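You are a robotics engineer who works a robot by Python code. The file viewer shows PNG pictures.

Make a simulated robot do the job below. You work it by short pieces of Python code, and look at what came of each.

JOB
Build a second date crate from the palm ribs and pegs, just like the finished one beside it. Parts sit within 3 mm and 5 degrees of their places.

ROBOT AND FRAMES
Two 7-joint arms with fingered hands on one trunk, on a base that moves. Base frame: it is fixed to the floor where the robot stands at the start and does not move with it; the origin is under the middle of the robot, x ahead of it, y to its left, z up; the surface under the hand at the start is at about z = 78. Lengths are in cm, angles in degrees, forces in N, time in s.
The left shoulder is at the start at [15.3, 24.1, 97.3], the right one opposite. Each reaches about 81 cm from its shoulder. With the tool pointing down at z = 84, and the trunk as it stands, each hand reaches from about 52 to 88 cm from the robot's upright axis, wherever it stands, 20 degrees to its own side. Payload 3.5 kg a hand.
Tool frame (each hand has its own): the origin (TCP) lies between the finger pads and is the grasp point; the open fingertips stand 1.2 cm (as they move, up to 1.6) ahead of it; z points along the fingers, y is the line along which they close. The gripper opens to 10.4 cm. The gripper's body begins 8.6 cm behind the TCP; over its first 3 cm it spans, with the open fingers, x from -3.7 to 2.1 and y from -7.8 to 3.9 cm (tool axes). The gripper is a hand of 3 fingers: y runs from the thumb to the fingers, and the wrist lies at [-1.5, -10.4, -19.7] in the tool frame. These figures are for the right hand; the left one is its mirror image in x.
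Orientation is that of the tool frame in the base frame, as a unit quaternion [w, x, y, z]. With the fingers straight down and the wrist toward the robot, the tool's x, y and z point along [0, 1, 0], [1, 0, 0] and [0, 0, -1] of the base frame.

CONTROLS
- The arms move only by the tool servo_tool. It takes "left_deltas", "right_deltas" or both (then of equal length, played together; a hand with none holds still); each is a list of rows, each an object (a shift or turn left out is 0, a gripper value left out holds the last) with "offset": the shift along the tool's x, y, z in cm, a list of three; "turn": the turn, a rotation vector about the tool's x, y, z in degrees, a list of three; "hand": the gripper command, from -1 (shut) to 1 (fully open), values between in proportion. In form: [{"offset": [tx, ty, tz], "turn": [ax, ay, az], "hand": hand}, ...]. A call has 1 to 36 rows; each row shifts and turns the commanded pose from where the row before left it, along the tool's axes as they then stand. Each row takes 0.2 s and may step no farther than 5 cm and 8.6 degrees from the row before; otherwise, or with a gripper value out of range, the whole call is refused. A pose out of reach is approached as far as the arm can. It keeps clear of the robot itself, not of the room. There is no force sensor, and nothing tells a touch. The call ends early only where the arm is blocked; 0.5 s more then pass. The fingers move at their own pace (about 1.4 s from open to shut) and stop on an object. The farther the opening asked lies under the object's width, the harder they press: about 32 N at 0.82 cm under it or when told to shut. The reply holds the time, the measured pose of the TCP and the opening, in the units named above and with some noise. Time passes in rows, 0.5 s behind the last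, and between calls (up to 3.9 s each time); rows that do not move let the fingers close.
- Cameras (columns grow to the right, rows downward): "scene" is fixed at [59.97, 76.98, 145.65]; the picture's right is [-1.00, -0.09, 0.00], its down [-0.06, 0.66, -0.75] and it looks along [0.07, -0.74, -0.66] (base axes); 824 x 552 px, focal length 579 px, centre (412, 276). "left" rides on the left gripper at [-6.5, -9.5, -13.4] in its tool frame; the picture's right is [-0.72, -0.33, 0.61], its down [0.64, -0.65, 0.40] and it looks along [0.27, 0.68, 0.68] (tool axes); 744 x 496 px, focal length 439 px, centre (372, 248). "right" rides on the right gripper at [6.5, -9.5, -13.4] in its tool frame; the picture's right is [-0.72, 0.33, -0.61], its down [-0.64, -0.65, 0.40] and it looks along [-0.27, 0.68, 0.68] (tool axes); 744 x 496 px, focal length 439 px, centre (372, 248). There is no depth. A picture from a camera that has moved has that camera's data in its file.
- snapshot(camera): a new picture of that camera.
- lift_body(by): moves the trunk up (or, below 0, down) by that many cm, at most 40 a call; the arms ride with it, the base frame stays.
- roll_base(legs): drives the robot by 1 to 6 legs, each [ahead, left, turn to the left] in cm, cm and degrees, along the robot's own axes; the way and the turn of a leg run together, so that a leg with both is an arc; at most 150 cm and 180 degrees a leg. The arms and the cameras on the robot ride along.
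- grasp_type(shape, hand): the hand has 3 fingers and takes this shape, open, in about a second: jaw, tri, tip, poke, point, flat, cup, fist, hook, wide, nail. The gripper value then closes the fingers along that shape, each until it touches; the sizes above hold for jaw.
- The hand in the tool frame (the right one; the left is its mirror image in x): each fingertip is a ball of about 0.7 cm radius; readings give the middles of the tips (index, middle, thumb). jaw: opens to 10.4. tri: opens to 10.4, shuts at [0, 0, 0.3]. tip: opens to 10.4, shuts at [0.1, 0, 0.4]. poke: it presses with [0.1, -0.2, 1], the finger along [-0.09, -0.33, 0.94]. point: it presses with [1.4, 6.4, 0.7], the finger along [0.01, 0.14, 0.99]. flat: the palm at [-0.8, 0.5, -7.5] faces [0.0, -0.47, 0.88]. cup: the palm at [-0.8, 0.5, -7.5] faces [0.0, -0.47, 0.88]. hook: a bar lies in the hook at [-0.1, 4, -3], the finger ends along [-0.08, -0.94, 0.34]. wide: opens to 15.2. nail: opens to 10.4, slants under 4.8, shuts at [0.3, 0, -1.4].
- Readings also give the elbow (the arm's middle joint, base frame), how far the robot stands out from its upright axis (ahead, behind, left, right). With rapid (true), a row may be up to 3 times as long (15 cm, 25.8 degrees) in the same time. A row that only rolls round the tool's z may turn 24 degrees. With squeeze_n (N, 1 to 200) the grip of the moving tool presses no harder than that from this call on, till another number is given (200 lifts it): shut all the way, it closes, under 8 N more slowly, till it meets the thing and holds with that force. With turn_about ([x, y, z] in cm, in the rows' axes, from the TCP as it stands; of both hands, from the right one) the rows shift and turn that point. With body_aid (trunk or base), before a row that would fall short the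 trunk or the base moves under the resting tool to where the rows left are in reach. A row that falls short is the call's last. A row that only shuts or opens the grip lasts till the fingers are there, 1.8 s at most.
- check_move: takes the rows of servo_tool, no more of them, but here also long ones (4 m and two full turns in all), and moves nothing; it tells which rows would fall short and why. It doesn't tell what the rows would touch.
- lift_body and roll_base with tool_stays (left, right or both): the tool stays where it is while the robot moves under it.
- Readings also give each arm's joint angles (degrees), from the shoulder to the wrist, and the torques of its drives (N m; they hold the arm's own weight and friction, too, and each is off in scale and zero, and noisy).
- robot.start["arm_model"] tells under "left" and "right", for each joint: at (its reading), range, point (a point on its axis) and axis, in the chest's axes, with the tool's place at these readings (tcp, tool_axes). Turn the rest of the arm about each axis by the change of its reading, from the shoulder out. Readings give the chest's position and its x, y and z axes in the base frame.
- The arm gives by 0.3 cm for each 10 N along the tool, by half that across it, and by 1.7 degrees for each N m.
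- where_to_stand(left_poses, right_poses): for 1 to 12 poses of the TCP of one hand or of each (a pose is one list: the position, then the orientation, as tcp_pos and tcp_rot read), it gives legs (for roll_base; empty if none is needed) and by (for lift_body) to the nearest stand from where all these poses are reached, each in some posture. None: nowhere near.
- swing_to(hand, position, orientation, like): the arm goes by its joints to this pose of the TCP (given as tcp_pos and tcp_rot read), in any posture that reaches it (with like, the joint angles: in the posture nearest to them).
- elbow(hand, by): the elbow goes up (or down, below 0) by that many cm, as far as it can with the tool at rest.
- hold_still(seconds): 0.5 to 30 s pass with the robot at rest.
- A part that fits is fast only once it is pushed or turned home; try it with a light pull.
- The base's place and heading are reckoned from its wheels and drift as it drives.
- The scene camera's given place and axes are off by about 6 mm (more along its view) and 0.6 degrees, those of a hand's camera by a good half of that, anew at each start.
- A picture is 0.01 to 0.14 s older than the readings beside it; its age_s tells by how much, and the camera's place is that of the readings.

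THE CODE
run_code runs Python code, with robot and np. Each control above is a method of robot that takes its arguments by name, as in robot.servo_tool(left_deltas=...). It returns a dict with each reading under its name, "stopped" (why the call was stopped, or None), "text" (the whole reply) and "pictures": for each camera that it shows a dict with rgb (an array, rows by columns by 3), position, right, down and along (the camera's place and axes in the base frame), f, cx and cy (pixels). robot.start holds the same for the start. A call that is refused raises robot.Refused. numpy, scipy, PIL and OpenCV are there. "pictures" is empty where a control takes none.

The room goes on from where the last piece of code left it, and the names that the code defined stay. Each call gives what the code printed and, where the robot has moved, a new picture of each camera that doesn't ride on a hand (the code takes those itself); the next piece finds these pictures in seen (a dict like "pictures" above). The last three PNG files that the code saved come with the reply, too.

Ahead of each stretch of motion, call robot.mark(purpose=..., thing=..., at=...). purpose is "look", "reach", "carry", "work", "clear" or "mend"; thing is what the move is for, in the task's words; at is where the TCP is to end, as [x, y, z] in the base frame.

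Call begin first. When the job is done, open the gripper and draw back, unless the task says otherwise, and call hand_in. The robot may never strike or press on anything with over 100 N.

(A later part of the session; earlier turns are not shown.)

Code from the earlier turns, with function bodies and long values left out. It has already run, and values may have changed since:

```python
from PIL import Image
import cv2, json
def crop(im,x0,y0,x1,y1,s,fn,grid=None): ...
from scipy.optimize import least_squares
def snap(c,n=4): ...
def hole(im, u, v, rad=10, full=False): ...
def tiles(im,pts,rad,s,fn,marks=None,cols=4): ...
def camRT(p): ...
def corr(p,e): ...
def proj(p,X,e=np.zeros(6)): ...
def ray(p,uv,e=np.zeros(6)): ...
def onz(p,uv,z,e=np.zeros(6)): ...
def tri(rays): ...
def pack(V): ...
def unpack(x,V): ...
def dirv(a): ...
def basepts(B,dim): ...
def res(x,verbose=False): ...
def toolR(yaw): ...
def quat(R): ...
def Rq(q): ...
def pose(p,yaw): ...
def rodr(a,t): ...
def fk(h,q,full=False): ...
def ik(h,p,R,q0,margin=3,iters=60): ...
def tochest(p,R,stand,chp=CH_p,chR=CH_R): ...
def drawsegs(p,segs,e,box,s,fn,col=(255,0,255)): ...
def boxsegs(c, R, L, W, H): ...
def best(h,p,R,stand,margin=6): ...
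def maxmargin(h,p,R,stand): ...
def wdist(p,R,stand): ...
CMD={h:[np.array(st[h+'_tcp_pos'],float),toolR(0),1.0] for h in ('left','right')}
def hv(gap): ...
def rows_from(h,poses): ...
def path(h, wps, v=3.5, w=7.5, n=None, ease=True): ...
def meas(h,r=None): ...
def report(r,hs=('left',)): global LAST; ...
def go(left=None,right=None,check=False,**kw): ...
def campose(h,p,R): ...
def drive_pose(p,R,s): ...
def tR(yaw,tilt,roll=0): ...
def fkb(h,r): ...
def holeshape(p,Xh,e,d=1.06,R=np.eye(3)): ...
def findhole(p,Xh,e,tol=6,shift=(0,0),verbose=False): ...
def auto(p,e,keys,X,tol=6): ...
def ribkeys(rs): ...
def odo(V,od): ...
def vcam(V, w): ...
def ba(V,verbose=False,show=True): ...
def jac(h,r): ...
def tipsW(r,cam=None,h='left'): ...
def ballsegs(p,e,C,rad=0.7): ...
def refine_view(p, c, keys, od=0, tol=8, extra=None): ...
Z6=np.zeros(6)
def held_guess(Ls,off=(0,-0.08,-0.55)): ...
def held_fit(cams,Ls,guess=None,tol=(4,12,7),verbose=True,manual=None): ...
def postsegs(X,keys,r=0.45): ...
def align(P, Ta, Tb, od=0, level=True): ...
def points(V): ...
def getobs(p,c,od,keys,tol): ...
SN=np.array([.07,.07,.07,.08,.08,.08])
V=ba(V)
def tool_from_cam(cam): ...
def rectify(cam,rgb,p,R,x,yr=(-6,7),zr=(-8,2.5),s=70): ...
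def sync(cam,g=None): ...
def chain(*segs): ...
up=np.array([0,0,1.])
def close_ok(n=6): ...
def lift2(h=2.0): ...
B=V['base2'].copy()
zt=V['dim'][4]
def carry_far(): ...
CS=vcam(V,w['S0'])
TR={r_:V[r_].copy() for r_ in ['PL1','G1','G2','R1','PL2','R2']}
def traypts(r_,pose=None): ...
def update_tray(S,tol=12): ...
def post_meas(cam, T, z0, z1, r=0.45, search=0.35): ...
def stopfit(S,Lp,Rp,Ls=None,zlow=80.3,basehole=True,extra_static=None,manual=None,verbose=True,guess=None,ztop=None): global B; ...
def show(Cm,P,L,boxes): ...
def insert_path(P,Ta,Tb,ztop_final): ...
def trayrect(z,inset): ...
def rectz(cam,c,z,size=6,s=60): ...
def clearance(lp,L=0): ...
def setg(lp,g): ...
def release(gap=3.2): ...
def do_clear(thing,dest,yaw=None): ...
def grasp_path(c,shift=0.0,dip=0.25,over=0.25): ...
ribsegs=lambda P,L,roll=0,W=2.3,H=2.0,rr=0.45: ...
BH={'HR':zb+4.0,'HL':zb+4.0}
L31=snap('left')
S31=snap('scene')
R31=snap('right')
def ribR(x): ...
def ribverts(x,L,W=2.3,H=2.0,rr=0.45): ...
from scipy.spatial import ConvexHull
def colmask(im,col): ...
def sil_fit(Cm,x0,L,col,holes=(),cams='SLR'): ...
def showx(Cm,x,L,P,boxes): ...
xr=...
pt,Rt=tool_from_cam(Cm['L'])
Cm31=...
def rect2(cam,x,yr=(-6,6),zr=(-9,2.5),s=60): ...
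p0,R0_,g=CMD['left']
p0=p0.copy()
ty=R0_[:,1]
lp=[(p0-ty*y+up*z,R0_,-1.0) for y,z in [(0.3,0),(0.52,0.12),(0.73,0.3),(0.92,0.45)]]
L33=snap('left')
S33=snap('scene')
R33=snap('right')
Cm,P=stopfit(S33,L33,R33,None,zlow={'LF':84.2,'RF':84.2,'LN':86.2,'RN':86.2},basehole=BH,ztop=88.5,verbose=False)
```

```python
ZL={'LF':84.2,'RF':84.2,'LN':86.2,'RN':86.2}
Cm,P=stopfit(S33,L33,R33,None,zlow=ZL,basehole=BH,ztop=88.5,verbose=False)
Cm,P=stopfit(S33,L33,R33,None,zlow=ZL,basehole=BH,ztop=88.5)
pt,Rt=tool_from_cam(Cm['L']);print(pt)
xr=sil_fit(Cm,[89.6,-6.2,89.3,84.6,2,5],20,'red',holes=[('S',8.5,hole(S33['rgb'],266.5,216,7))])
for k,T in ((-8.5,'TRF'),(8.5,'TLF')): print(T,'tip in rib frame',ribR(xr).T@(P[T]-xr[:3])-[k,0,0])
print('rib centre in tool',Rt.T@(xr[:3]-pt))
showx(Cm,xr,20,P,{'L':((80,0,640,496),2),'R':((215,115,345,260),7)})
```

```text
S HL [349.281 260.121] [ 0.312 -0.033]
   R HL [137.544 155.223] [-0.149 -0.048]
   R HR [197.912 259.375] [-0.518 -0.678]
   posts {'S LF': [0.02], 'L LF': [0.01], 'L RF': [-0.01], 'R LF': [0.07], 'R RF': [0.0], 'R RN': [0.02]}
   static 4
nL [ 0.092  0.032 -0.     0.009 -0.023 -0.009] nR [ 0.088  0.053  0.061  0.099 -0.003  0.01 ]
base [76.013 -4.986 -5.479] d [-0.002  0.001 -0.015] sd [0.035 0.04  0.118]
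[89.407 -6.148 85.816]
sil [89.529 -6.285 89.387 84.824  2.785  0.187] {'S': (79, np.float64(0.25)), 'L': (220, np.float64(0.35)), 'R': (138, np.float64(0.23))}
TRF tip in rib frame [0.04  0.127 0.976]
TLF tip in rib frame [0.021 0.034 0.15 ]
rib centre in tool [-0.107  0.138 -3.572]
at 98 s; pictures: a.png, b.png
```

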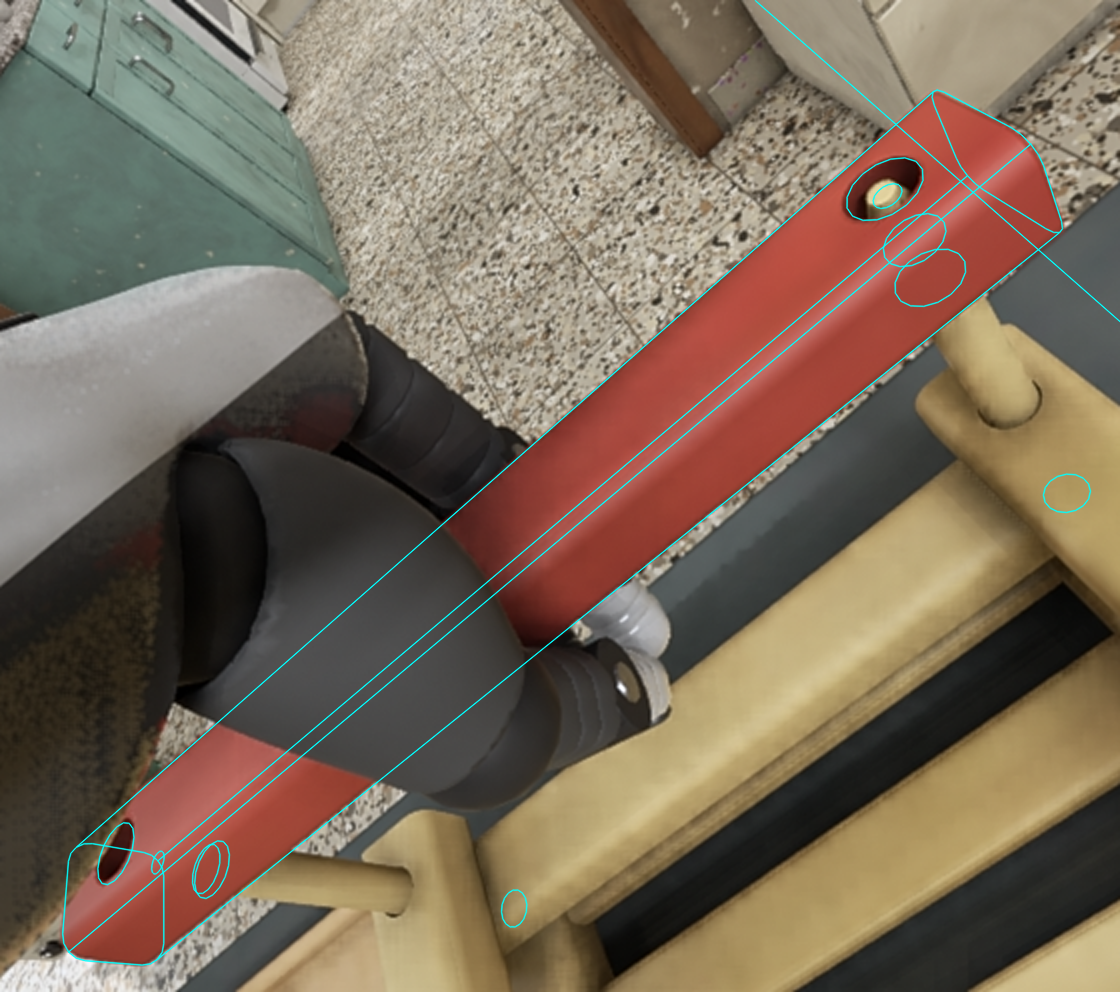

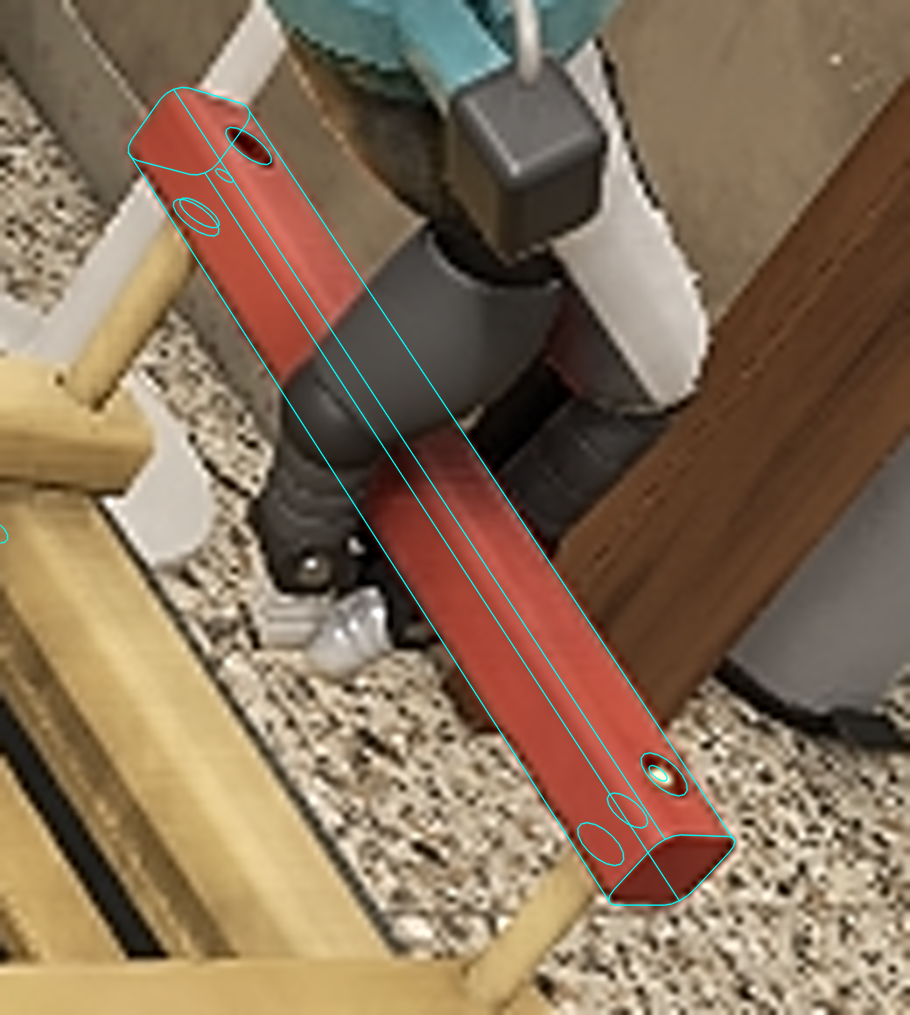

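```python
sync(Cm['L']);p0,R0_,g=CMD['left'];p0=p0.copy()
robot.mark(purpose='mend',thing='second red palm rib',at=[float(p0[0]),float(p0[1]),83.55])
D=p0[2]-83.55
lp=[(p0+R0_[:,1]*0.08*min(1,2*t)-up*D*t,R0_,-1.0) for t in (0.15,0.4,0.7,0.92,1.0)]
r=go(lp)
L34=snap('left');S34=snap('scene');R34=snap('right')
Image.fromarray(L34['rgb']).save('l.png');crop(S34['rgb'],240,160,330,280,7,'a.png',10);crop(R34['rgb'],195,125,335,280,6,'b.png',10)
```

```text
sync dp [ 0.019 -0.049  0.088] dr [-0.027  0.065  0.134]
t 98.8 stopped None chest [25.88, -0.5, 98.37]
left pos [89.35 -6.3  83.73] cmd [89.487 -6.156 83.55 ] rot err(base) [-0.031 -0.193 -0.245] gap 0.0
  tips [[-0.59, 0.4, 0.28], [1.06, 0.29, 0.21], [0.01, -0.62, 0.24]] q [121.5, 9.8, -97.1, 57.2, 69.9, -69.5, 58.4] tau [22.3, 0.9, 5.37, -0.73, -0.69, 0.34, 0.04] elbow [62.27, 18.59, 102.38]
at 99 s; pictures: scene, l.png, a.png, b.png
```

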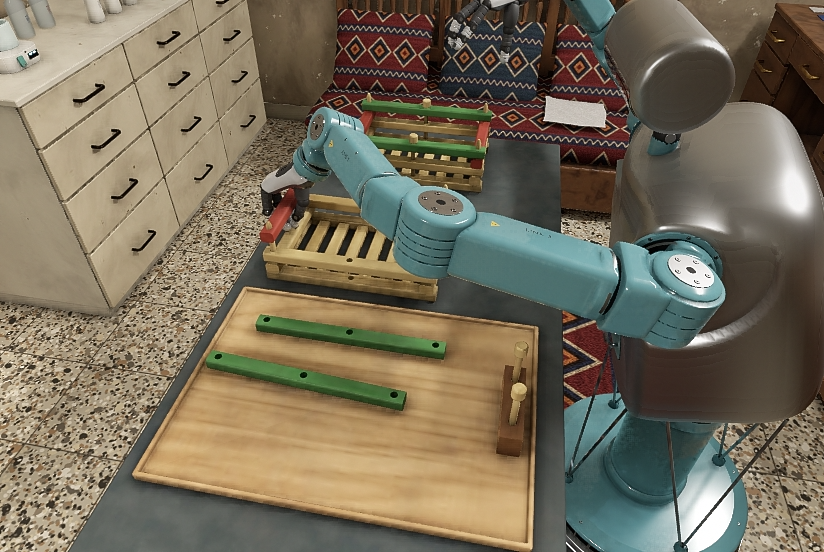

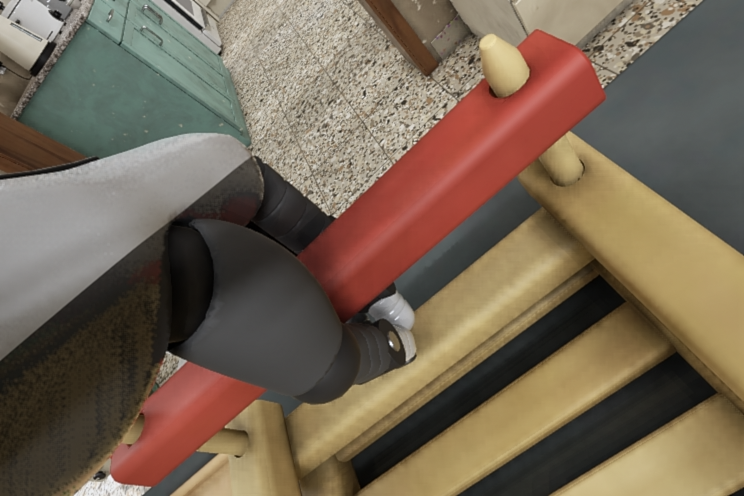

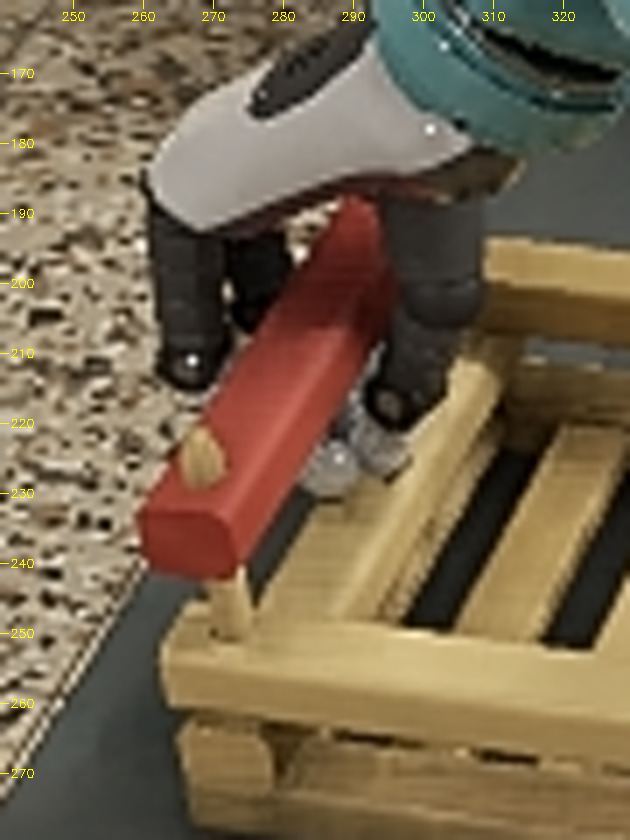

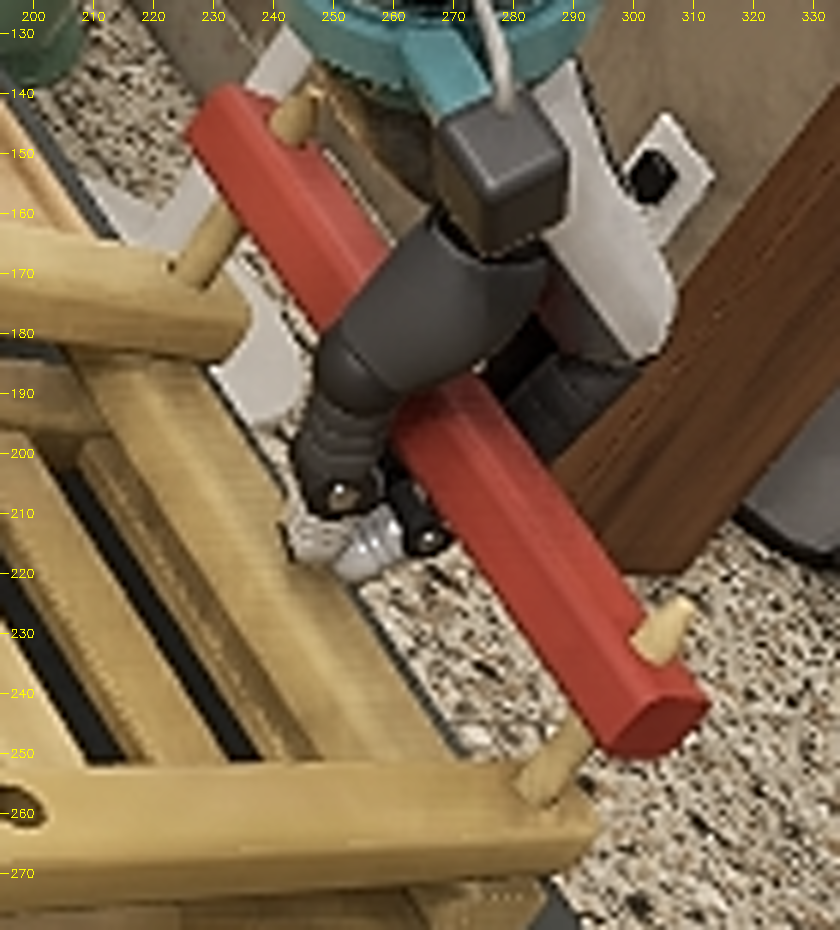

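```python
p0,R0_,g=CMD['left']
lp=[(p0,R0_,hv(1.2)),(p0,R0_,hv(3.7))]
r=go(lp)
L35=snap('left');S35=snap('scene');R35=snap('right')
Image.fromarray(L35['rgb']).save('l.png');crop(S35['rgb'],240,160,330,280,7,'a.png',10);crop(R35['rgb'],195,125,335,280,6,'b.png',10)
```

```text
t 100.6 stopped None chest [25.87, -0.5, 98.37]
left pos [89.35 -6.3  83.74] cmd [89.487 -6.156 83.55 ] rot err(base) [-0.031 -0.193 -0.245] gap 3.57
  tips [[-0.56, 2.65, 0.4], [1.11, 2.58, 0.34], [-0.02, -2.72, 0.28]] q [121.5, 9.8, -97.1, 57.2, 69.9, -69.5, 58.4] tau [22.12, 0.42, 5.28, -0.96, -0.54, 0.28, 0.01] elbow [62.27, 18.59, 102.38]
at 101 s; pictures: scene, l.png, a.png, b.png
```

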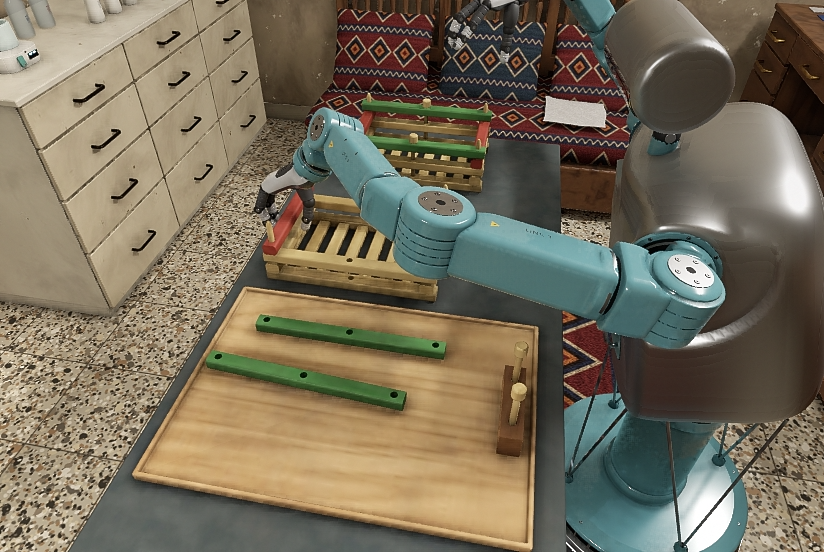

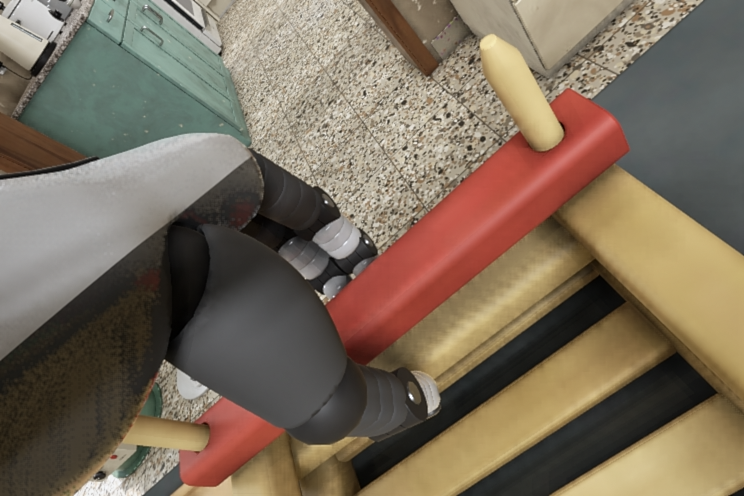

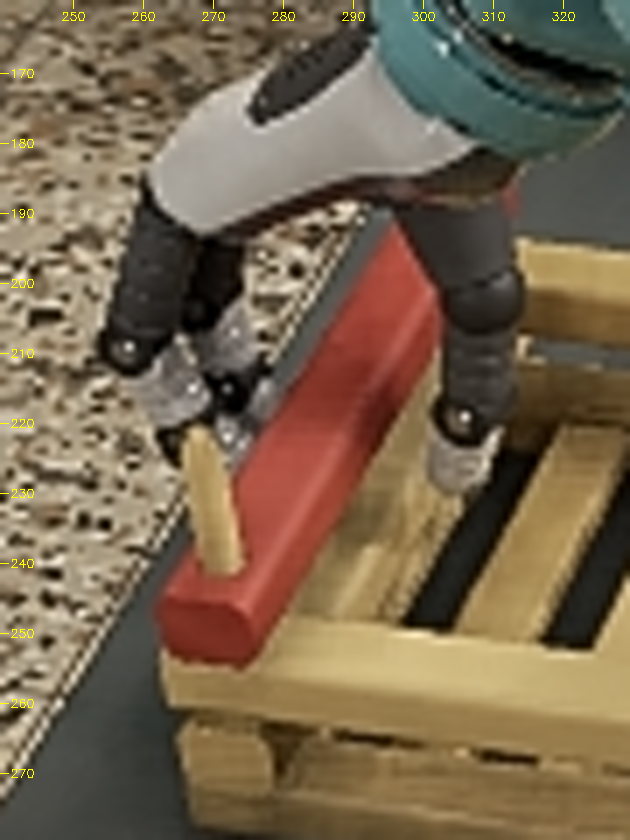

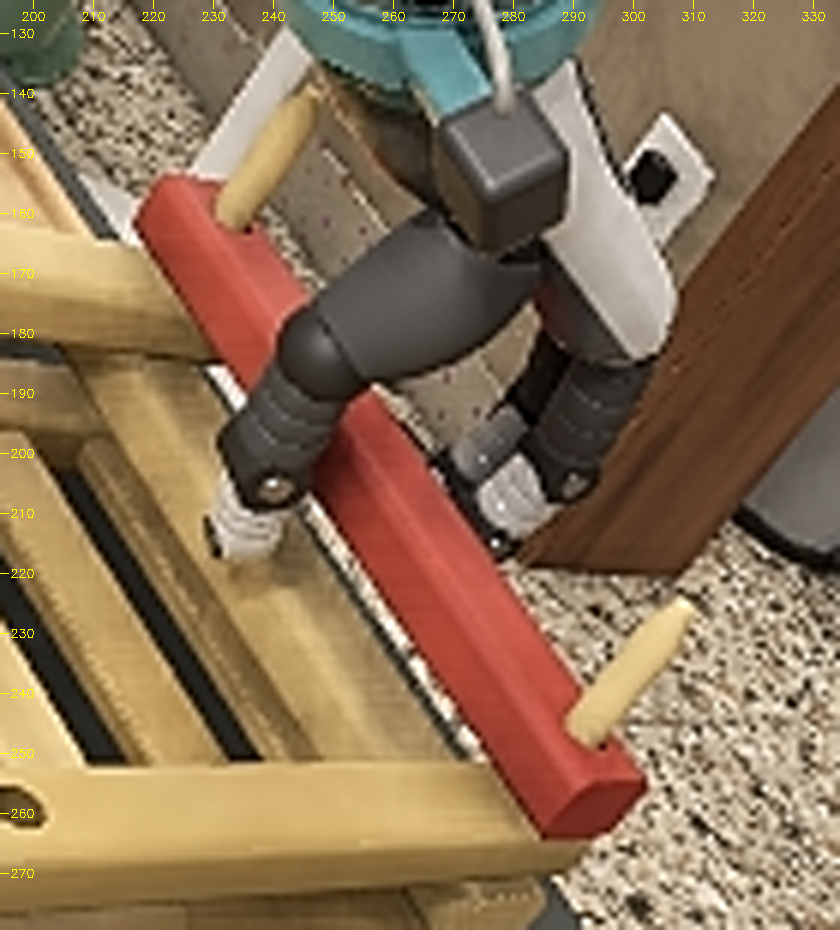

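```python
p0=CMD['left'][0].copy();c=TR['G1']
robot.mark(purpose='clear',thing='second red palm rib',at=[float(p0[0]-1),float(p0[1]+1),91.5])
lp=path('left',[(p0+[0,0,4.5],None,None),([p0[0]-1.5,p0[1]+1,91.5],-11,None)],v=3.5);clearance(lp);go(lp)
robot.mark(purpose='reach',thing='first green palm rib',at=[float(c[0]),float(c[1]),80.1])
lp=path('left',[([79.5,6.5,91.8],-62,None),([c[0]+0.4,c[1]-0.7,87.5],c[2]-86,None),([c[0]-0.1,c[1],83.5],c[2]-90,None)],v=3.8,w=8)
clearance(lp);r=go(lp)
L36=snap('left');S36=snap('scene');R36=snap('right')
Image.fromarray(L36['rgb']).save('l.png');Image.fromarray(R36['rgb']).save('r.png')
Cm,P=stopfit(S36,L36,R36,None,zlow=86.2,basehole=BH);print(tool_from_cam(Cm['L']))
```

```text
5 rows; clearance 5.2LF 6.0LF 6.3LF 5.8LF 5.6LF
t 102.1 stopped None chest [26.07, -0.56, 98.14]
left pos [88.04 -5.38 91.59] cmd [87.987 -5.156 91.5  ] rot err(base) [ 0.146 -0.177 -0.284] gap 3.64
  tips [[-0.56, 2.65, 0.4], [1.11, 2.58, 0.34], [-0.02, -2.72, 0.28]] q [129.4, 13.0, -93.4, 59.8, 76.5, -74.3, 50.0] tau [20.8, 0.6, 5.44, -0.85, -0.45, 0.27, 0.02] elbow [61.78, 20.62, 106.11]
14 rows; clearance 5.2LF 4.5LF 4.0LF 3.8LF 3.9LF 4.2LF 5.1LF 6.5LF 8.2LF 10.3LF 11.9LN 11.4LN 11.3LN 11.3LN
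t 105.4 stopped None chest [25.83, -0.48, 98.32]
left pos [74.71 16.72 83.53] cmd [74.568 16.665 83.5  ] rot err(base) [-0.218  0.24  -0.545] gap 3.64
  tips [[-0.56, 2.65, 0.4], [1.11, 2.58, 0.34], [-0.02, -2.72, 0.28]] q [107.7, 59.7, -73.9, 89.9, 117.9, -80.2, -53.3] tau [16.01, 0.31, 6.53, 0.44, 0.56, 0.25, 0.04] elbow [54.97, 42.95, 96.91]
   S HR [373.896 204.079] [-0.015  0.072]
   L HR [233.909  86.485] [-0.203  0.173]
   R HL [137.409 155.281] [ 0.318 -0.027]
   R HR [197.709 259.43 ] [-0.372 -0.718]
   posts {'S LN': [0.11], 'S RF': [0.03], 'R LF': [0.02], 'R RF': [0.01], 'R RN': [0.01]}
   static 4
nL [ 0.012  0.129 -0.027  0.029 -0.03  -0.008] nR [ 0.06   0.054  0.062  0.062 -0.052  0.016]
base [76.027 -4.975 -5.598] d [ 0.014  0.012 -0.118] sd [0.033 0.047 0.119]
(array([74.552, 16.841, 83.498]), array([[ 0.995, -0.102, -0.004],
       [-0.102, -0.995, -0.005],
       [-0.003,  0.006, -1.   ]]))
at 105 s; pictures: scene, l.png, r.png
```

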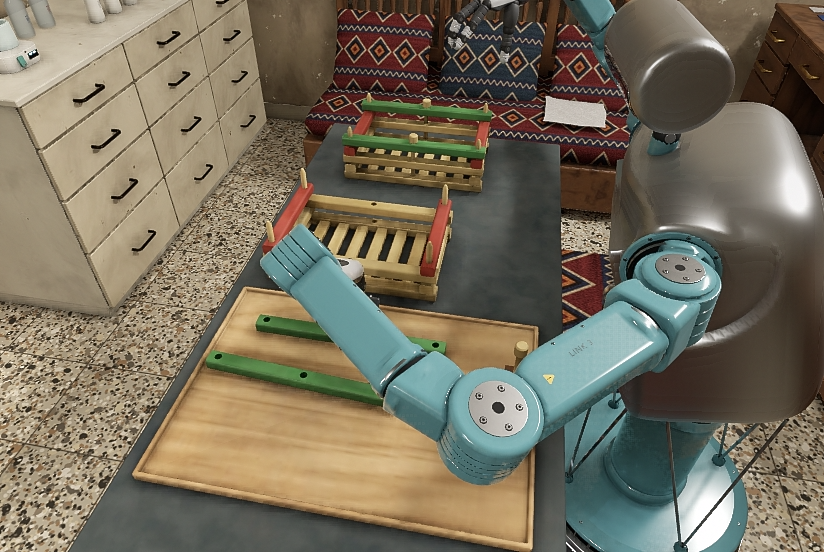

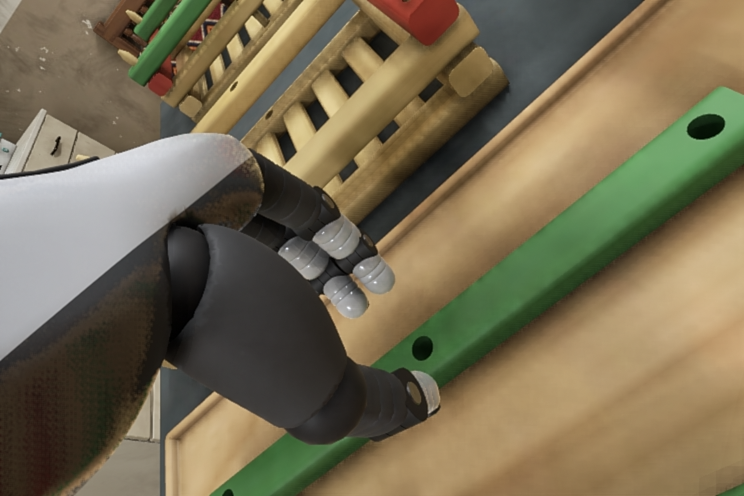

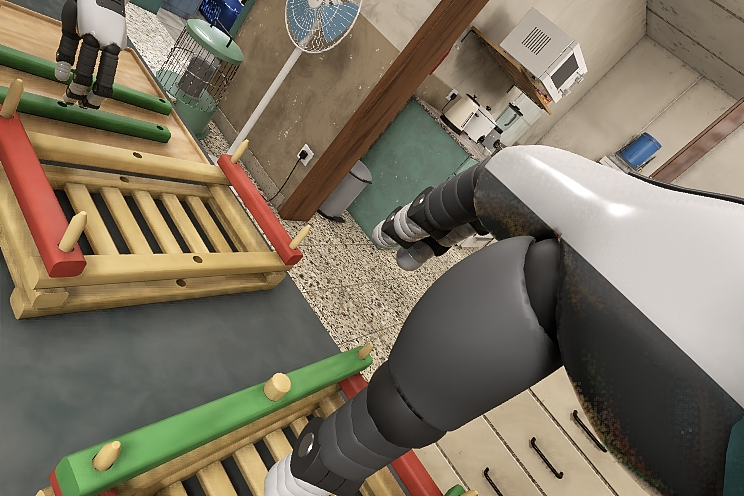

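```python
sync(Cm['L'])
lp=grasp_path(TR['G1']);lp[-1]=(lp[-1][0]-[0,0,0.05],lp[-1][1],lp[-1][2])
r=go(lp)
ok=False
if r['left_tcp_pos'][2]-CMD['left'][0][2]<0.33: ok=close_ok()
L37=snap('left');Image.fromarray(L37['rgb']).save('l.png')
XB=basepts(B,V['dim']);p0=CMD['left'][0].copy();H_=XB['HR']
def carry_long(H_,mid):
    hv_=np.array([H_[0]-0.1,H_[1],zt+2.15]);yaw=B[2]-90.6
    return chain(lift2,lambda:path('left',mid+[(hv_+[0,0.25,1.9],yaw,None)],v=3.3),lambda:[(hv_+[0,0,0.9],toolR(yaw),-1.0),(hv_+[0,0,0.25],toolR(yaw),-1.0),(hv_,toolR(yaw),-1.0)])
lp=carry_long(H_,[(p0+[0.1,-1.0,7.5],None,None),([75,8,93.4],None,None)])
clearance(lp,30);print(np.array([a[0] for a in lp]).round(1).tolist());go(lp,check=True)
```

```text
sync dp [-0.016  0.176 -0.002] dr [-0.311  0.204 -0.451]
t 106.5 stopped None chest [25.81, -0.5, 98.49]
left pos [74.7  16.68 80.05] cmd [74.568 16.675 80.037] rot err(base) [ 0.333 -0.245 -0.088] gap 3.64
  tips [[-0.56, 2.65, 0.4], [1.11, 2.58, 0.34], [-0.02, -2.72, 0.28]] q [104.6, 60.5, -76.2, 91.6, 116.1, -75.5, -54.7] tau [14.8, 0.27, 6.74, 0.01, 0.56, 0.31, 0.01] elbow [54.77, 43.41, 96.31]
t 107.8 stopped None chest [25.81, -0.5, 98.49]
left pos [74.71 16.65 80.07] cmd [74.568 16.675 80.037] rot err(base) [ 0.333 -0.245 -0.088] gap 1.84
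  tips [[-0.61, 1.81, 0.44], [1.17, 1.83, 0.38], [-0.01, -1.77, 0.34]] q [104.6, 60.4, -76.1, 91.5, 116.1, -75.5, -54.7] tau [15.09, 1.05, 6.76, 0.15, 0.7, 0.24, 0.01] elbow [54.77, 43.41, 96.31]
grip ok True
19 rows; clearance 10.6peg1 10.6peg1 10.6peg1 10.7LN 9.7LN 7.6LN 5.3LN 3.4LN 2.2LN 2.2LN 2.7LN 4.7LN 5.9RF 3.5RF 2.6RF 2.6RN 1.6RN 1.0RN 0.7RN
[[74.6, 16.7, 80.7], [74.6, 16.7, 82.0], [74.6, 16.6, 83.5], [74.6, 16.1, 86.2], [74.7, 15.1, 88.6], [74.8, 13.0, 90.9], [74.9, 10.3, 92.7], [75.0, 7.5, 93.4], [75.0, 4.9, 93.6], [75.0, 2.2, 93.7], [75.1, -0.7, 93.8], [75.1, -3.6, 93.9], [75.1, -6.7, 94.0], [75.1, -9.9, 94.0], [75.1, -12.2, 94.0], [75.1, -13.2, 94.0], [75.1, -13.4, 93.0], [75.1, -13.4, 92.4], [75.1, -13.4, 92.1]]
every row is in reach
left fingertips at the last pose, as now bent (base frame): [[74.5, -15.4, 91.6], [76.2, -15.5, 91.6], [75.4, -12.0, 91.7]]
at 108 s; pictures: scene, l.png
```

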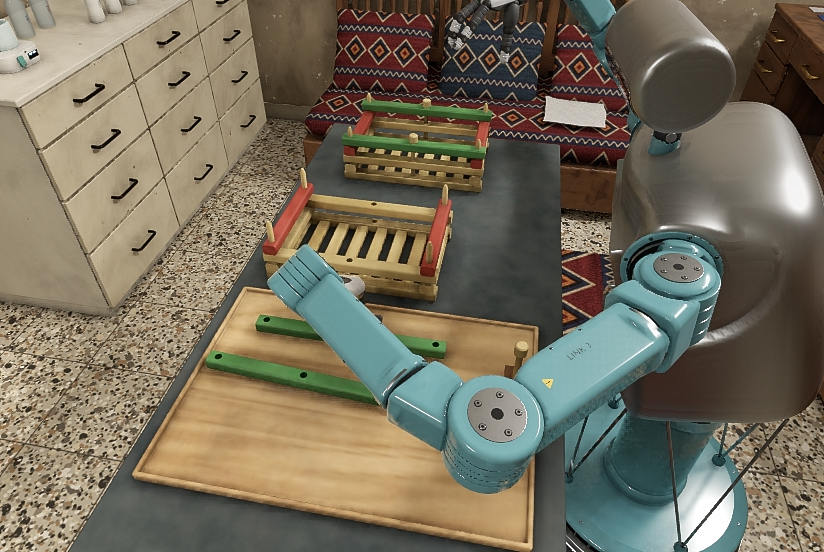

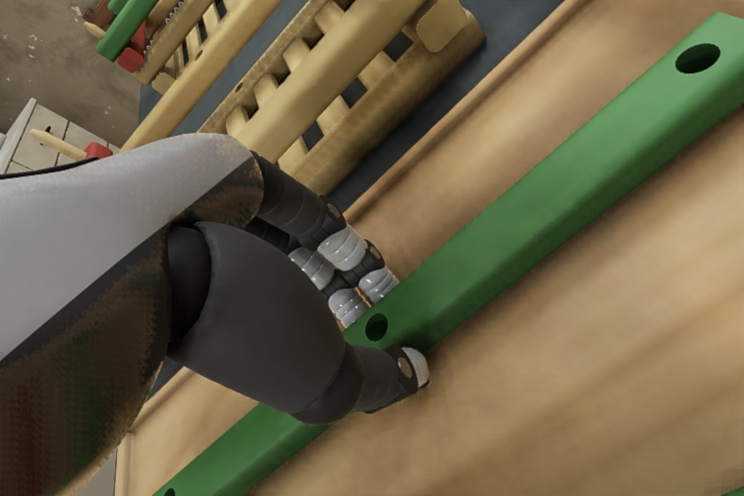

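```python
def carry_long(H_,mid):
    hv_=np.array([H_[0]-0.1,H_[1],zt+2.4]);yaw=B[2]-90.6
    return chain(lift2,lambda:path('left',mid+[(hv_+[0,0.25,1.7],yaw,None)],v=3.3),lambda:[(hv_+[0,0,0.85],toolR(yaw),-1.0),(hv_+[0,0,0.25],toolR(yaw),-1.0),(hv_,toolR(yaw),-1.0)])
lp=carry_long(H_,[(p0+[0.1,-1.0,7.5],None,None),([75,8,93.4],None,None)])
robot.mark(purpose='carry',thing='first green palm rib',at=[float(H_[0]),float(H_[1]),87.5])
r=go(lp,squeeze_n=9)
L38=snap('left');S38=snap('scene');R38=snap('right')
TR.pop('G1');update_tray(S38)
Cm,P=stopfit(S38,L38,R38,27,zlow=86.2,basehole=BH)
print(P['a']-P['TRN'],P['b']-P['TRF'])
show(Cm,P,30,{'L':((150,0,744,496),2),'R':((30,160,350,330),4),'S':((280,130,470,250),6)})
```

```text
t 111.9 stopped None chest [25.84, -0.51, 98.44]
left pos [ 75.29 -13.75  92.23] cmd [ 75.098 -13.434  92.351] rot err(base) [ 0.337 -0.133  0.124] gap 1.77
  tips [[-0.5, 1.68, 0.42], [0.96, 1.65, 0.35], [-0.01, -1.77, 0.34]] q [121.9, 8.3, -77.3, 55.0, 111.3, -77.2, -35.1] tau [21.18, 0.97, 5.9, -0.25, 0.58, 0.39, -0.01] elbow [62.12, 18.09, 103.75]
   S HL [349.566 260.185] [ 0.125 -0.218]
   S a [446.499 168.578] [-0.078  0.015]
   S b [300.395 157.744] [0.011 0.05 ]
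   L HR [481.75  375.563] [0.579 0.926]
   L a [689.237  49.132] [-0.007  0.025]
   L m [376.744 328.312] [-0.019 -0.114]
   R HL [137.386 155.187] [0.273 0.281]
   R HR [197.775 259.374] [-0.344 -0.242]
   R a [102.921 187.748] [-0.04  -0.023]
   R m [239.874 203.714] [0.053 0.004]
   R b [319.883 213.079] [-0.027 -0.034]
   posts {'S RF': [0.07], 'R RF': [-0.02], 'R RN': [0.02]}
   static 2
nL [-0.035 -0.033 -0.017  0.019 -0.004 -0.014] nR [ 0.076  0.099  0.049  0.068 -0.045  0.012]
base [75.987 -5.018 -5.581] d [-0.039 -0.043  0.017] sd [0.034 0.044 0.127]
held [ 75.277 -13.696  92.661  -4.343  -1.652] sd [0.02  0.037 0.025 0.082 0.074]
[ 0.096 -0.509  3.099] [0.135 0.073 2.32 ]
at 112 s; pictures: scene, a.png, b.png, c.png
```

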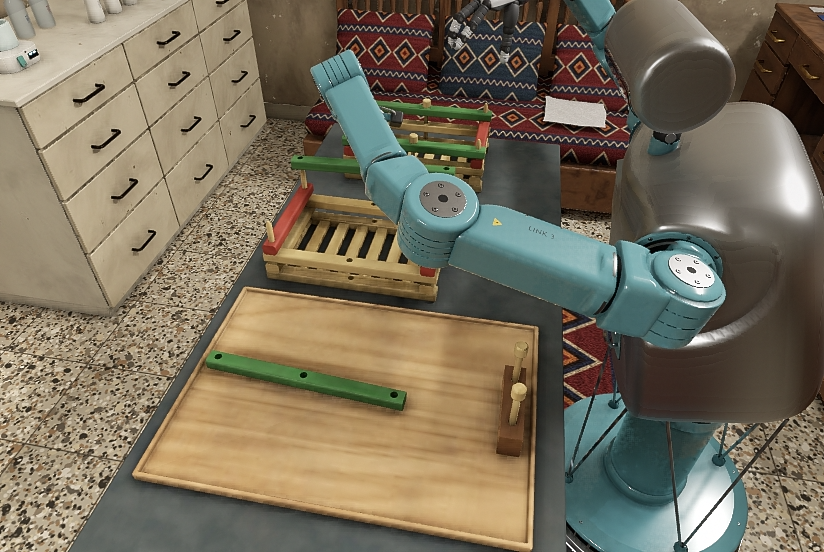

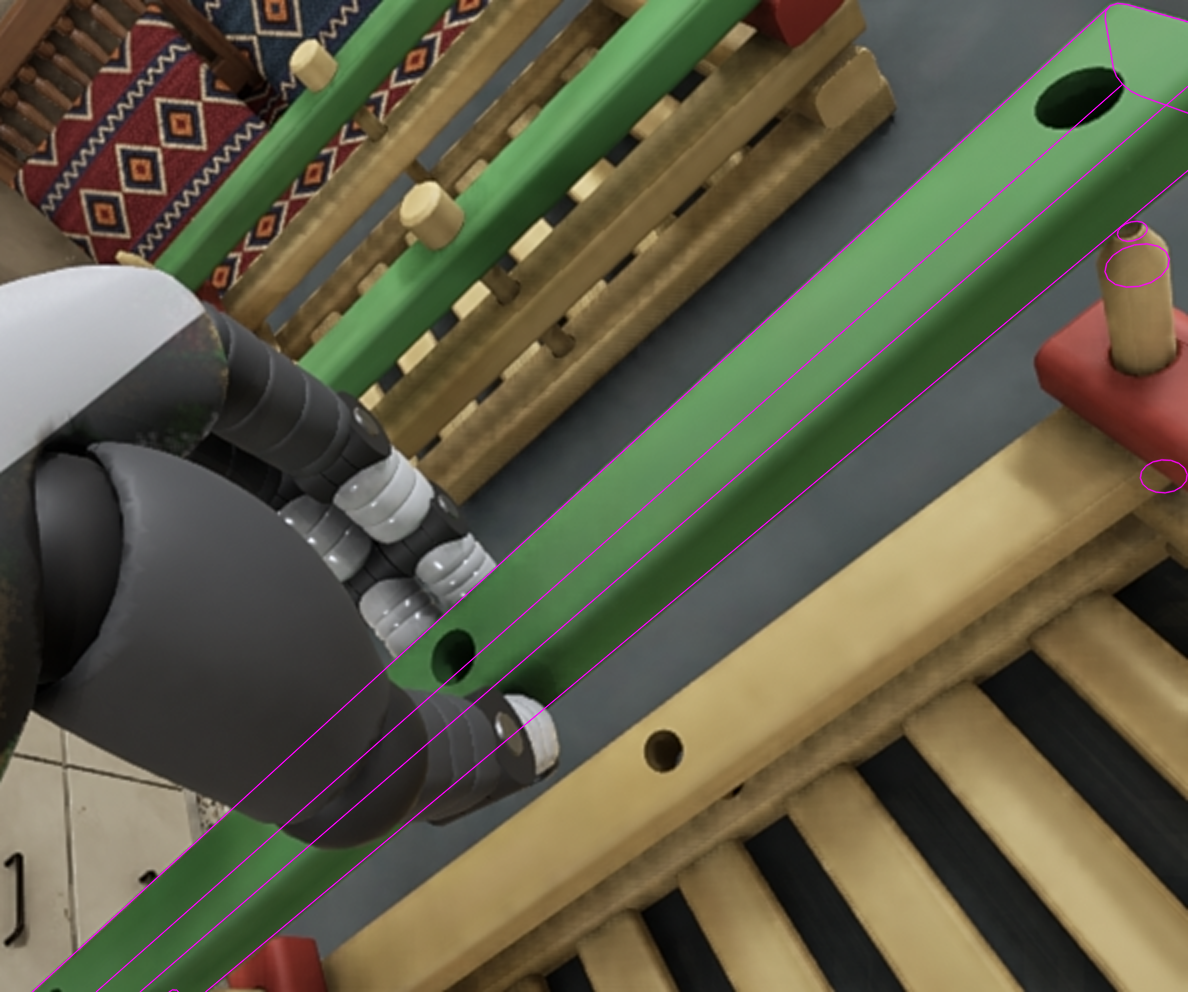

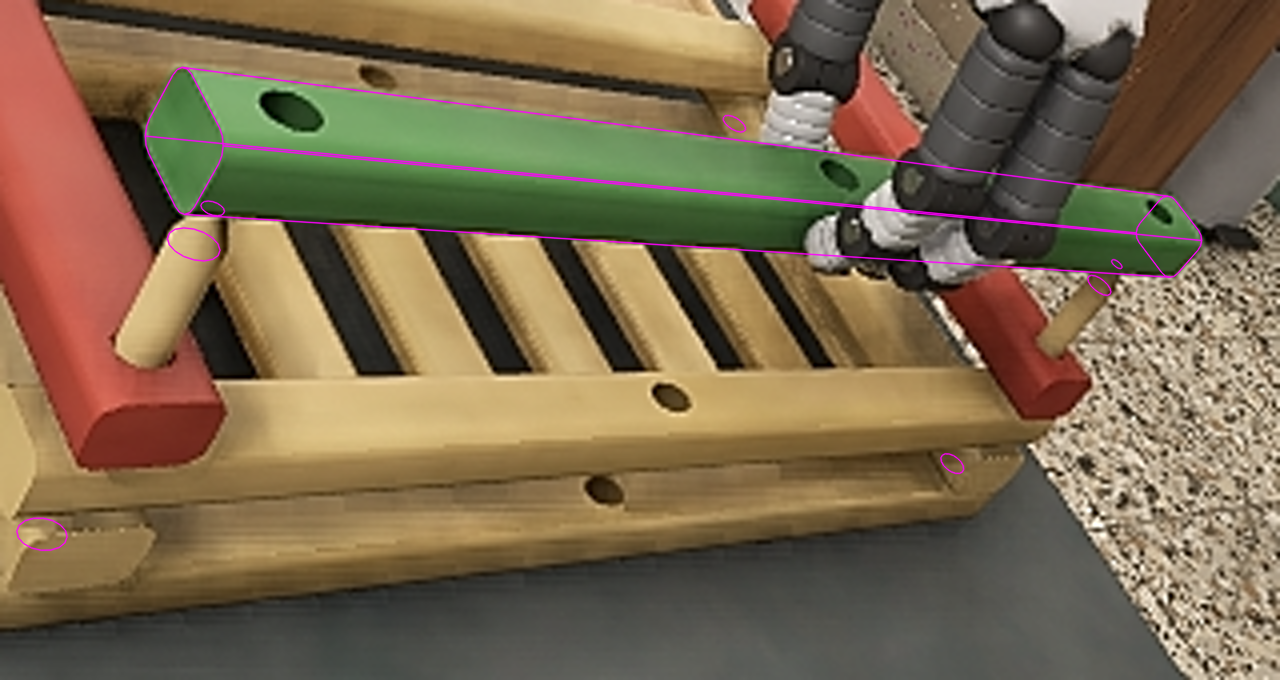

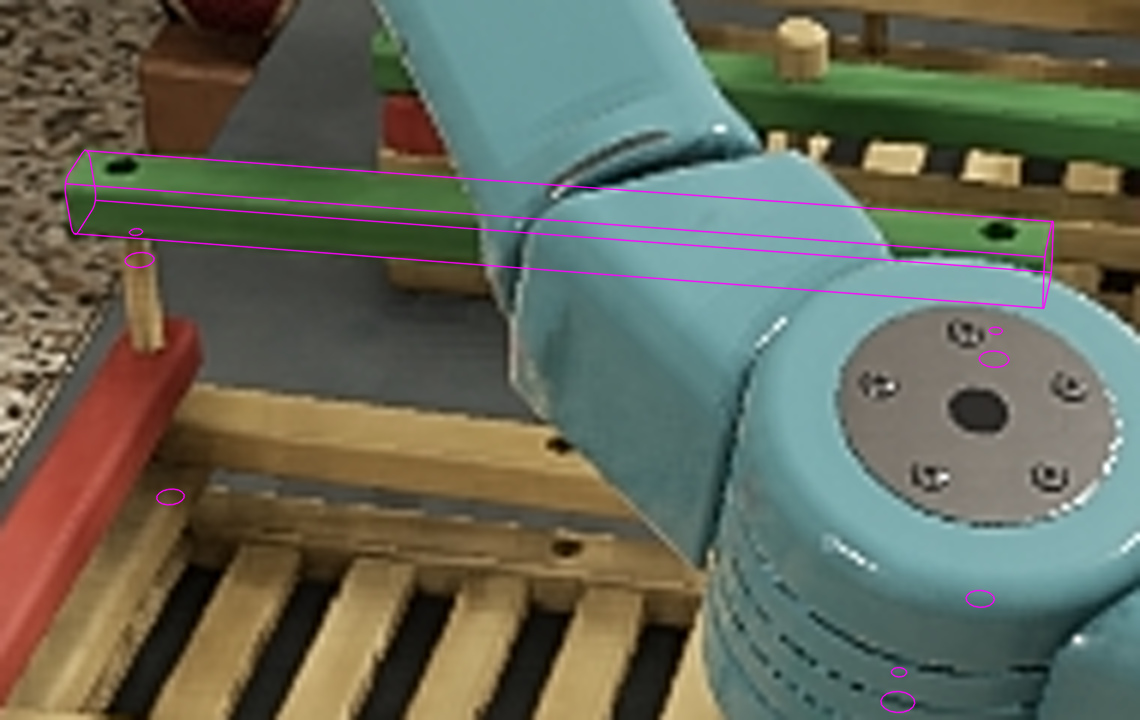

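```python
XB=basepts(B,V['dim'])
cR36=vcam(V|{'nq':np.array([0.06,0.054,0.062,0.062,-0.052,0.016])},dict(c='R',p=R36,od=1,n='q'))
ks4=['TLF','TLN','TRF','TRN']
tiles(R36['rgb'],[proj(cR36,XB[k]) for k in ks4],10,16,'a.png')
tiles(np.array(S36['rgb']),[proj(CS,XB[k]) for k in ks4],8,20,'b.png')
tiles(S38['rgb'],[proj(CS,XB['TLF'])],8,20,'c.png',cols=1)
a=np.array(Image.open('c.png'));tiles(L38['rgb'],[proj(Cm['L'],XB['TRN'])],16,10,'c.png',cols=1);b=np.array(Image.open('c.png'));Image.fromarray(np.hstack([a,b])).save('c.png')
```

```text
at 112 s; pictures: a.png, b.png, c.png
```

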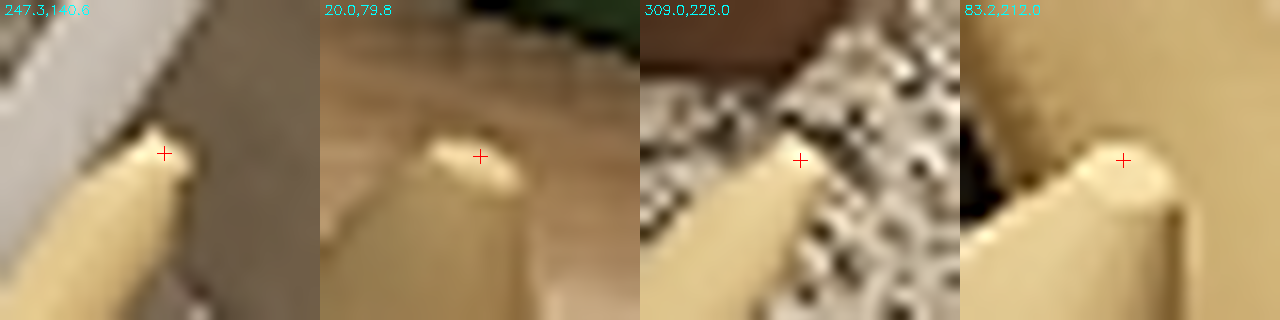

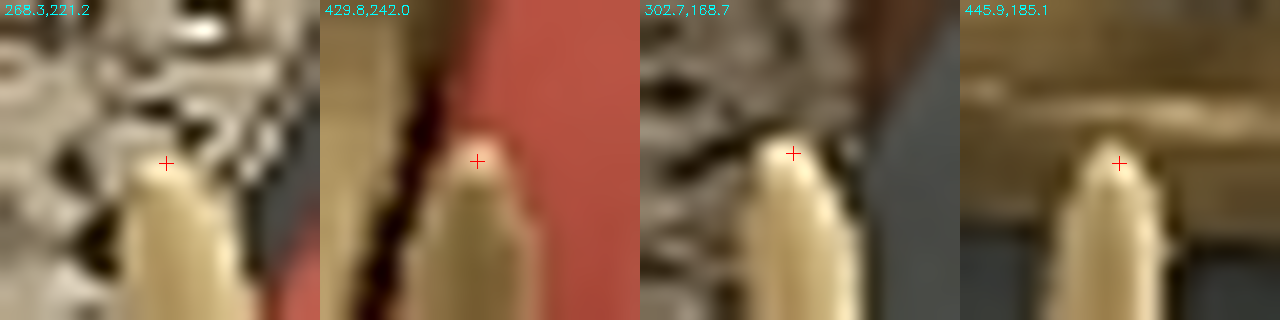

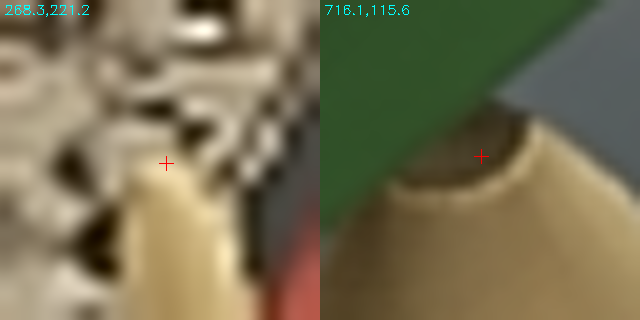

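```python
def stopfit2(S,Lp,Rp,Ls=None,tips=(),levels=(0,4),guess=None,zlow=86.2,Bsd=(.3,.3,1),verbose=True,skip=()):
    global B
    ws={'L':dict(c='L',p=Lp,od=1,n='L'),'R':dict(c='R',p=Rp,od=1,n='R')}
    def cams(x):
        U=dict(V);U['nL']=x[:6];U['nR']=x[6:12]
        return {'S':dict(CS,rgb=S['rgb']),'L':vcam(U,ws['L']),'R':vcam(U,ws['R'])}
    ST={}
    for r_ in TR: ST.update(traypts(r_))
    up_=[(s,l) for s in 'LR' for l in (levels[s] if isinstance(levels,dict) else levels) if l]
    x=np.r_[np.zeros(12),B,np.zeros(2*len(up_))];ih=len(x)
    if Ls:
        G=guess or held_guess(Ls,(0,-0.05,-0.42));d0=(G['b']-G['a'])/Ls;x=np.r_[x,G['m'],np.degrees(np.arctan2(d0[1],d0[0])),np.degrees(np.arcsin(d0[2]))]
    x0=x.copy()
    def allpts(x):
        P=dict(ST);P.update(basepts(x[12:15],V['dim']))
        for i,(s,l) in enumerate(up_): P['H%s%d'%(s,l)]=P['H'+s]+[x[15+2*i],x[16+2*i],l]
        if Ls:
            y=x[ih:];d=dirv(y[3])*np.cos(np.radians(y[4]))+[0,0,np.sin(np.radians(y[4]))]
            P.update({'a':y[:3]-d*Ls/2,'b':y[:3]+d*Ls/2,'m':y[:3]})
        return P
    for it in range(2):
        Cm=cams(x);P=allpts(x);ho=[(c,k,np.array(uv,float),0.35 if c!='L' else 0.6) for c,k,uv in tips];po=[]
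        for c,cam in Cm.items():
            for k in ([] if c=='S' else list(ST))+[k for k in P if k[0]=='H']+(list('amb') if Ls else []):
                if (c,k) in skip: continue
                h=findhole(cam,P[k],Z6,({'S':3.5,'L':14,'R':5}[c] if it==0 else {'S':2,'L':5,'R':2}[c]))
                if h is not None: ho.append((c,k,h,0.15))
            for k in ['LF','LN','RF','RN']:
                m=post_meas(cam,P['T'+k],zlow+0.5,zt-1.1,search=0.25) if zlow<88 else None
                if m: po.append((c,k)+m)
        def res(x,vb=False):
            Cm=cams(x);P=allpts(x);o=[]
            for c,k,h,s in ho:
                cam=Cm[c];dist=np.linalg.norm(P[k]-cam['position']);d=proj(cam,P[k])-h;o+=list(d/np.hypot(s,0.012*cam['f']/dist))
                if vb: print('%s %s %s;'%(c,k,d.round(2)),end=' ')
            for c,k,z,nrm,pix,off,wd in po:
                cam=Cm[c];Q=np.r_[P['T'+k][:2],z];dist=np.linalg.norm(Q-cam['position']);d=(proj(cam,Q)-pix)@nrm;o.append(d/np.hypot(0.35,0.025*cam['f']/dist))
                if vb: print('post %s %s %.2f;'%(c,k,d*dist/cam['f']),end=' ')
            o+=list(x[:6]/SN/1.3)+list(x[6:12]/SN/1.3)+list((x[12:15]-x0[12:15])/Bsd)+list(x[15:ih]/0.06)
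            if Ls: o+=list((x[ih:]-x0[ih:])/[1,1,.4,4,4])
            return np.array(o)
        f=least_squares(res,x,loss='soft_l1',f_scale=1.5);x=f.x
    sd=np.sqrt(np.diag(np.linalg.inv(f.jac.T@f.jac)))
    if verbose:
        res(x,True);print('\nnL',x[:6],'nR',x[6:12]);print('base',x[12:15],'d',x[12:15]-B,'sd',sd[12:15],'upper',up_,x[15:ih])
        if Ls: print('held',x[ih:],'sd',sd[ih:])
    B=x[12:15].copy();return cams(x),allpts(x)
tS=[('S','TLF',(268.1,221.4)),('S','TLN',(429.7,241.8)),('S','TRF',(302.35,168.6)),('S','TRN',(445.6,185.2))]
tR=[('R','TLF',(247.2,140.55)),('R','TLN',(19.7,80.25)),('R','TRF',(309.2,225.65)),('R','TRN',(83.7,212.85))]
Cm,P=stopfit2(S38,L38,R38,27,tips=tS+tR+[('L','TRN',(714.2,114.8))],guess=P)
print(P['a']-P['TRN'],P['b']-P['TRF'])
```

```text
S TLF [ 0.07 -0.06]; S TLN [0.12 0.17]; S TRF [-0.01  0.18]; S TRN [ 0.11 -0.14]; R TLF [ 0.04 -0.23]; R TLN [ 0.19 -0.19]; R TRF [0.   0.16]; R TRN [ 0.  -0.3]; L TRN [0.11 0.6 ]; S HL [ 0.07 -0.11]; S HR [ 0.24 -0.09]; S HL4 [0.03 0.  ]; S a [-0.23  0.08]; S b [-0.12  0.07]; L HR4 [-0.    0.07]; L a [-0.02 -0.07]; L m [ 0.01 -0.18]; R G2a [-0.1   0.05]; R G2m [ 0.04 -0.02]; R HL [-0.    0.01]; R HL4 [0.02 0.04]; R HR4 [-0.03  0.05]; R a [-0.08 -0.03]; R m [0.03 0.01]; R b [ 0.   -0.02]; post S RF 0.03; post R RF -0.06; post R RN 0.09; 
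nL [-0.016 -0.011 -0.013  0.034 -0.047 -0.032] nR [ 0.101  0.109  0.087  0.064 -0.005  0.008]
base [76.014 -5.003 -5.441] d [0.026 0.014 0.14 ] sd [0.015 0.022 0.056] upper [('L', 4), ('R', 4)] [-0.     0.043 -0.016 -0.043]
held [ 75.302 -13.678  92.66   -4.391  -1.66 ] sd [0.019 0.026 0.017 0.074 0.065]
[ 0.079 -0.46   3.1  ] [0.109 0.034 2.318]
at 112 s; pictures: none, as the robot has not moved
```

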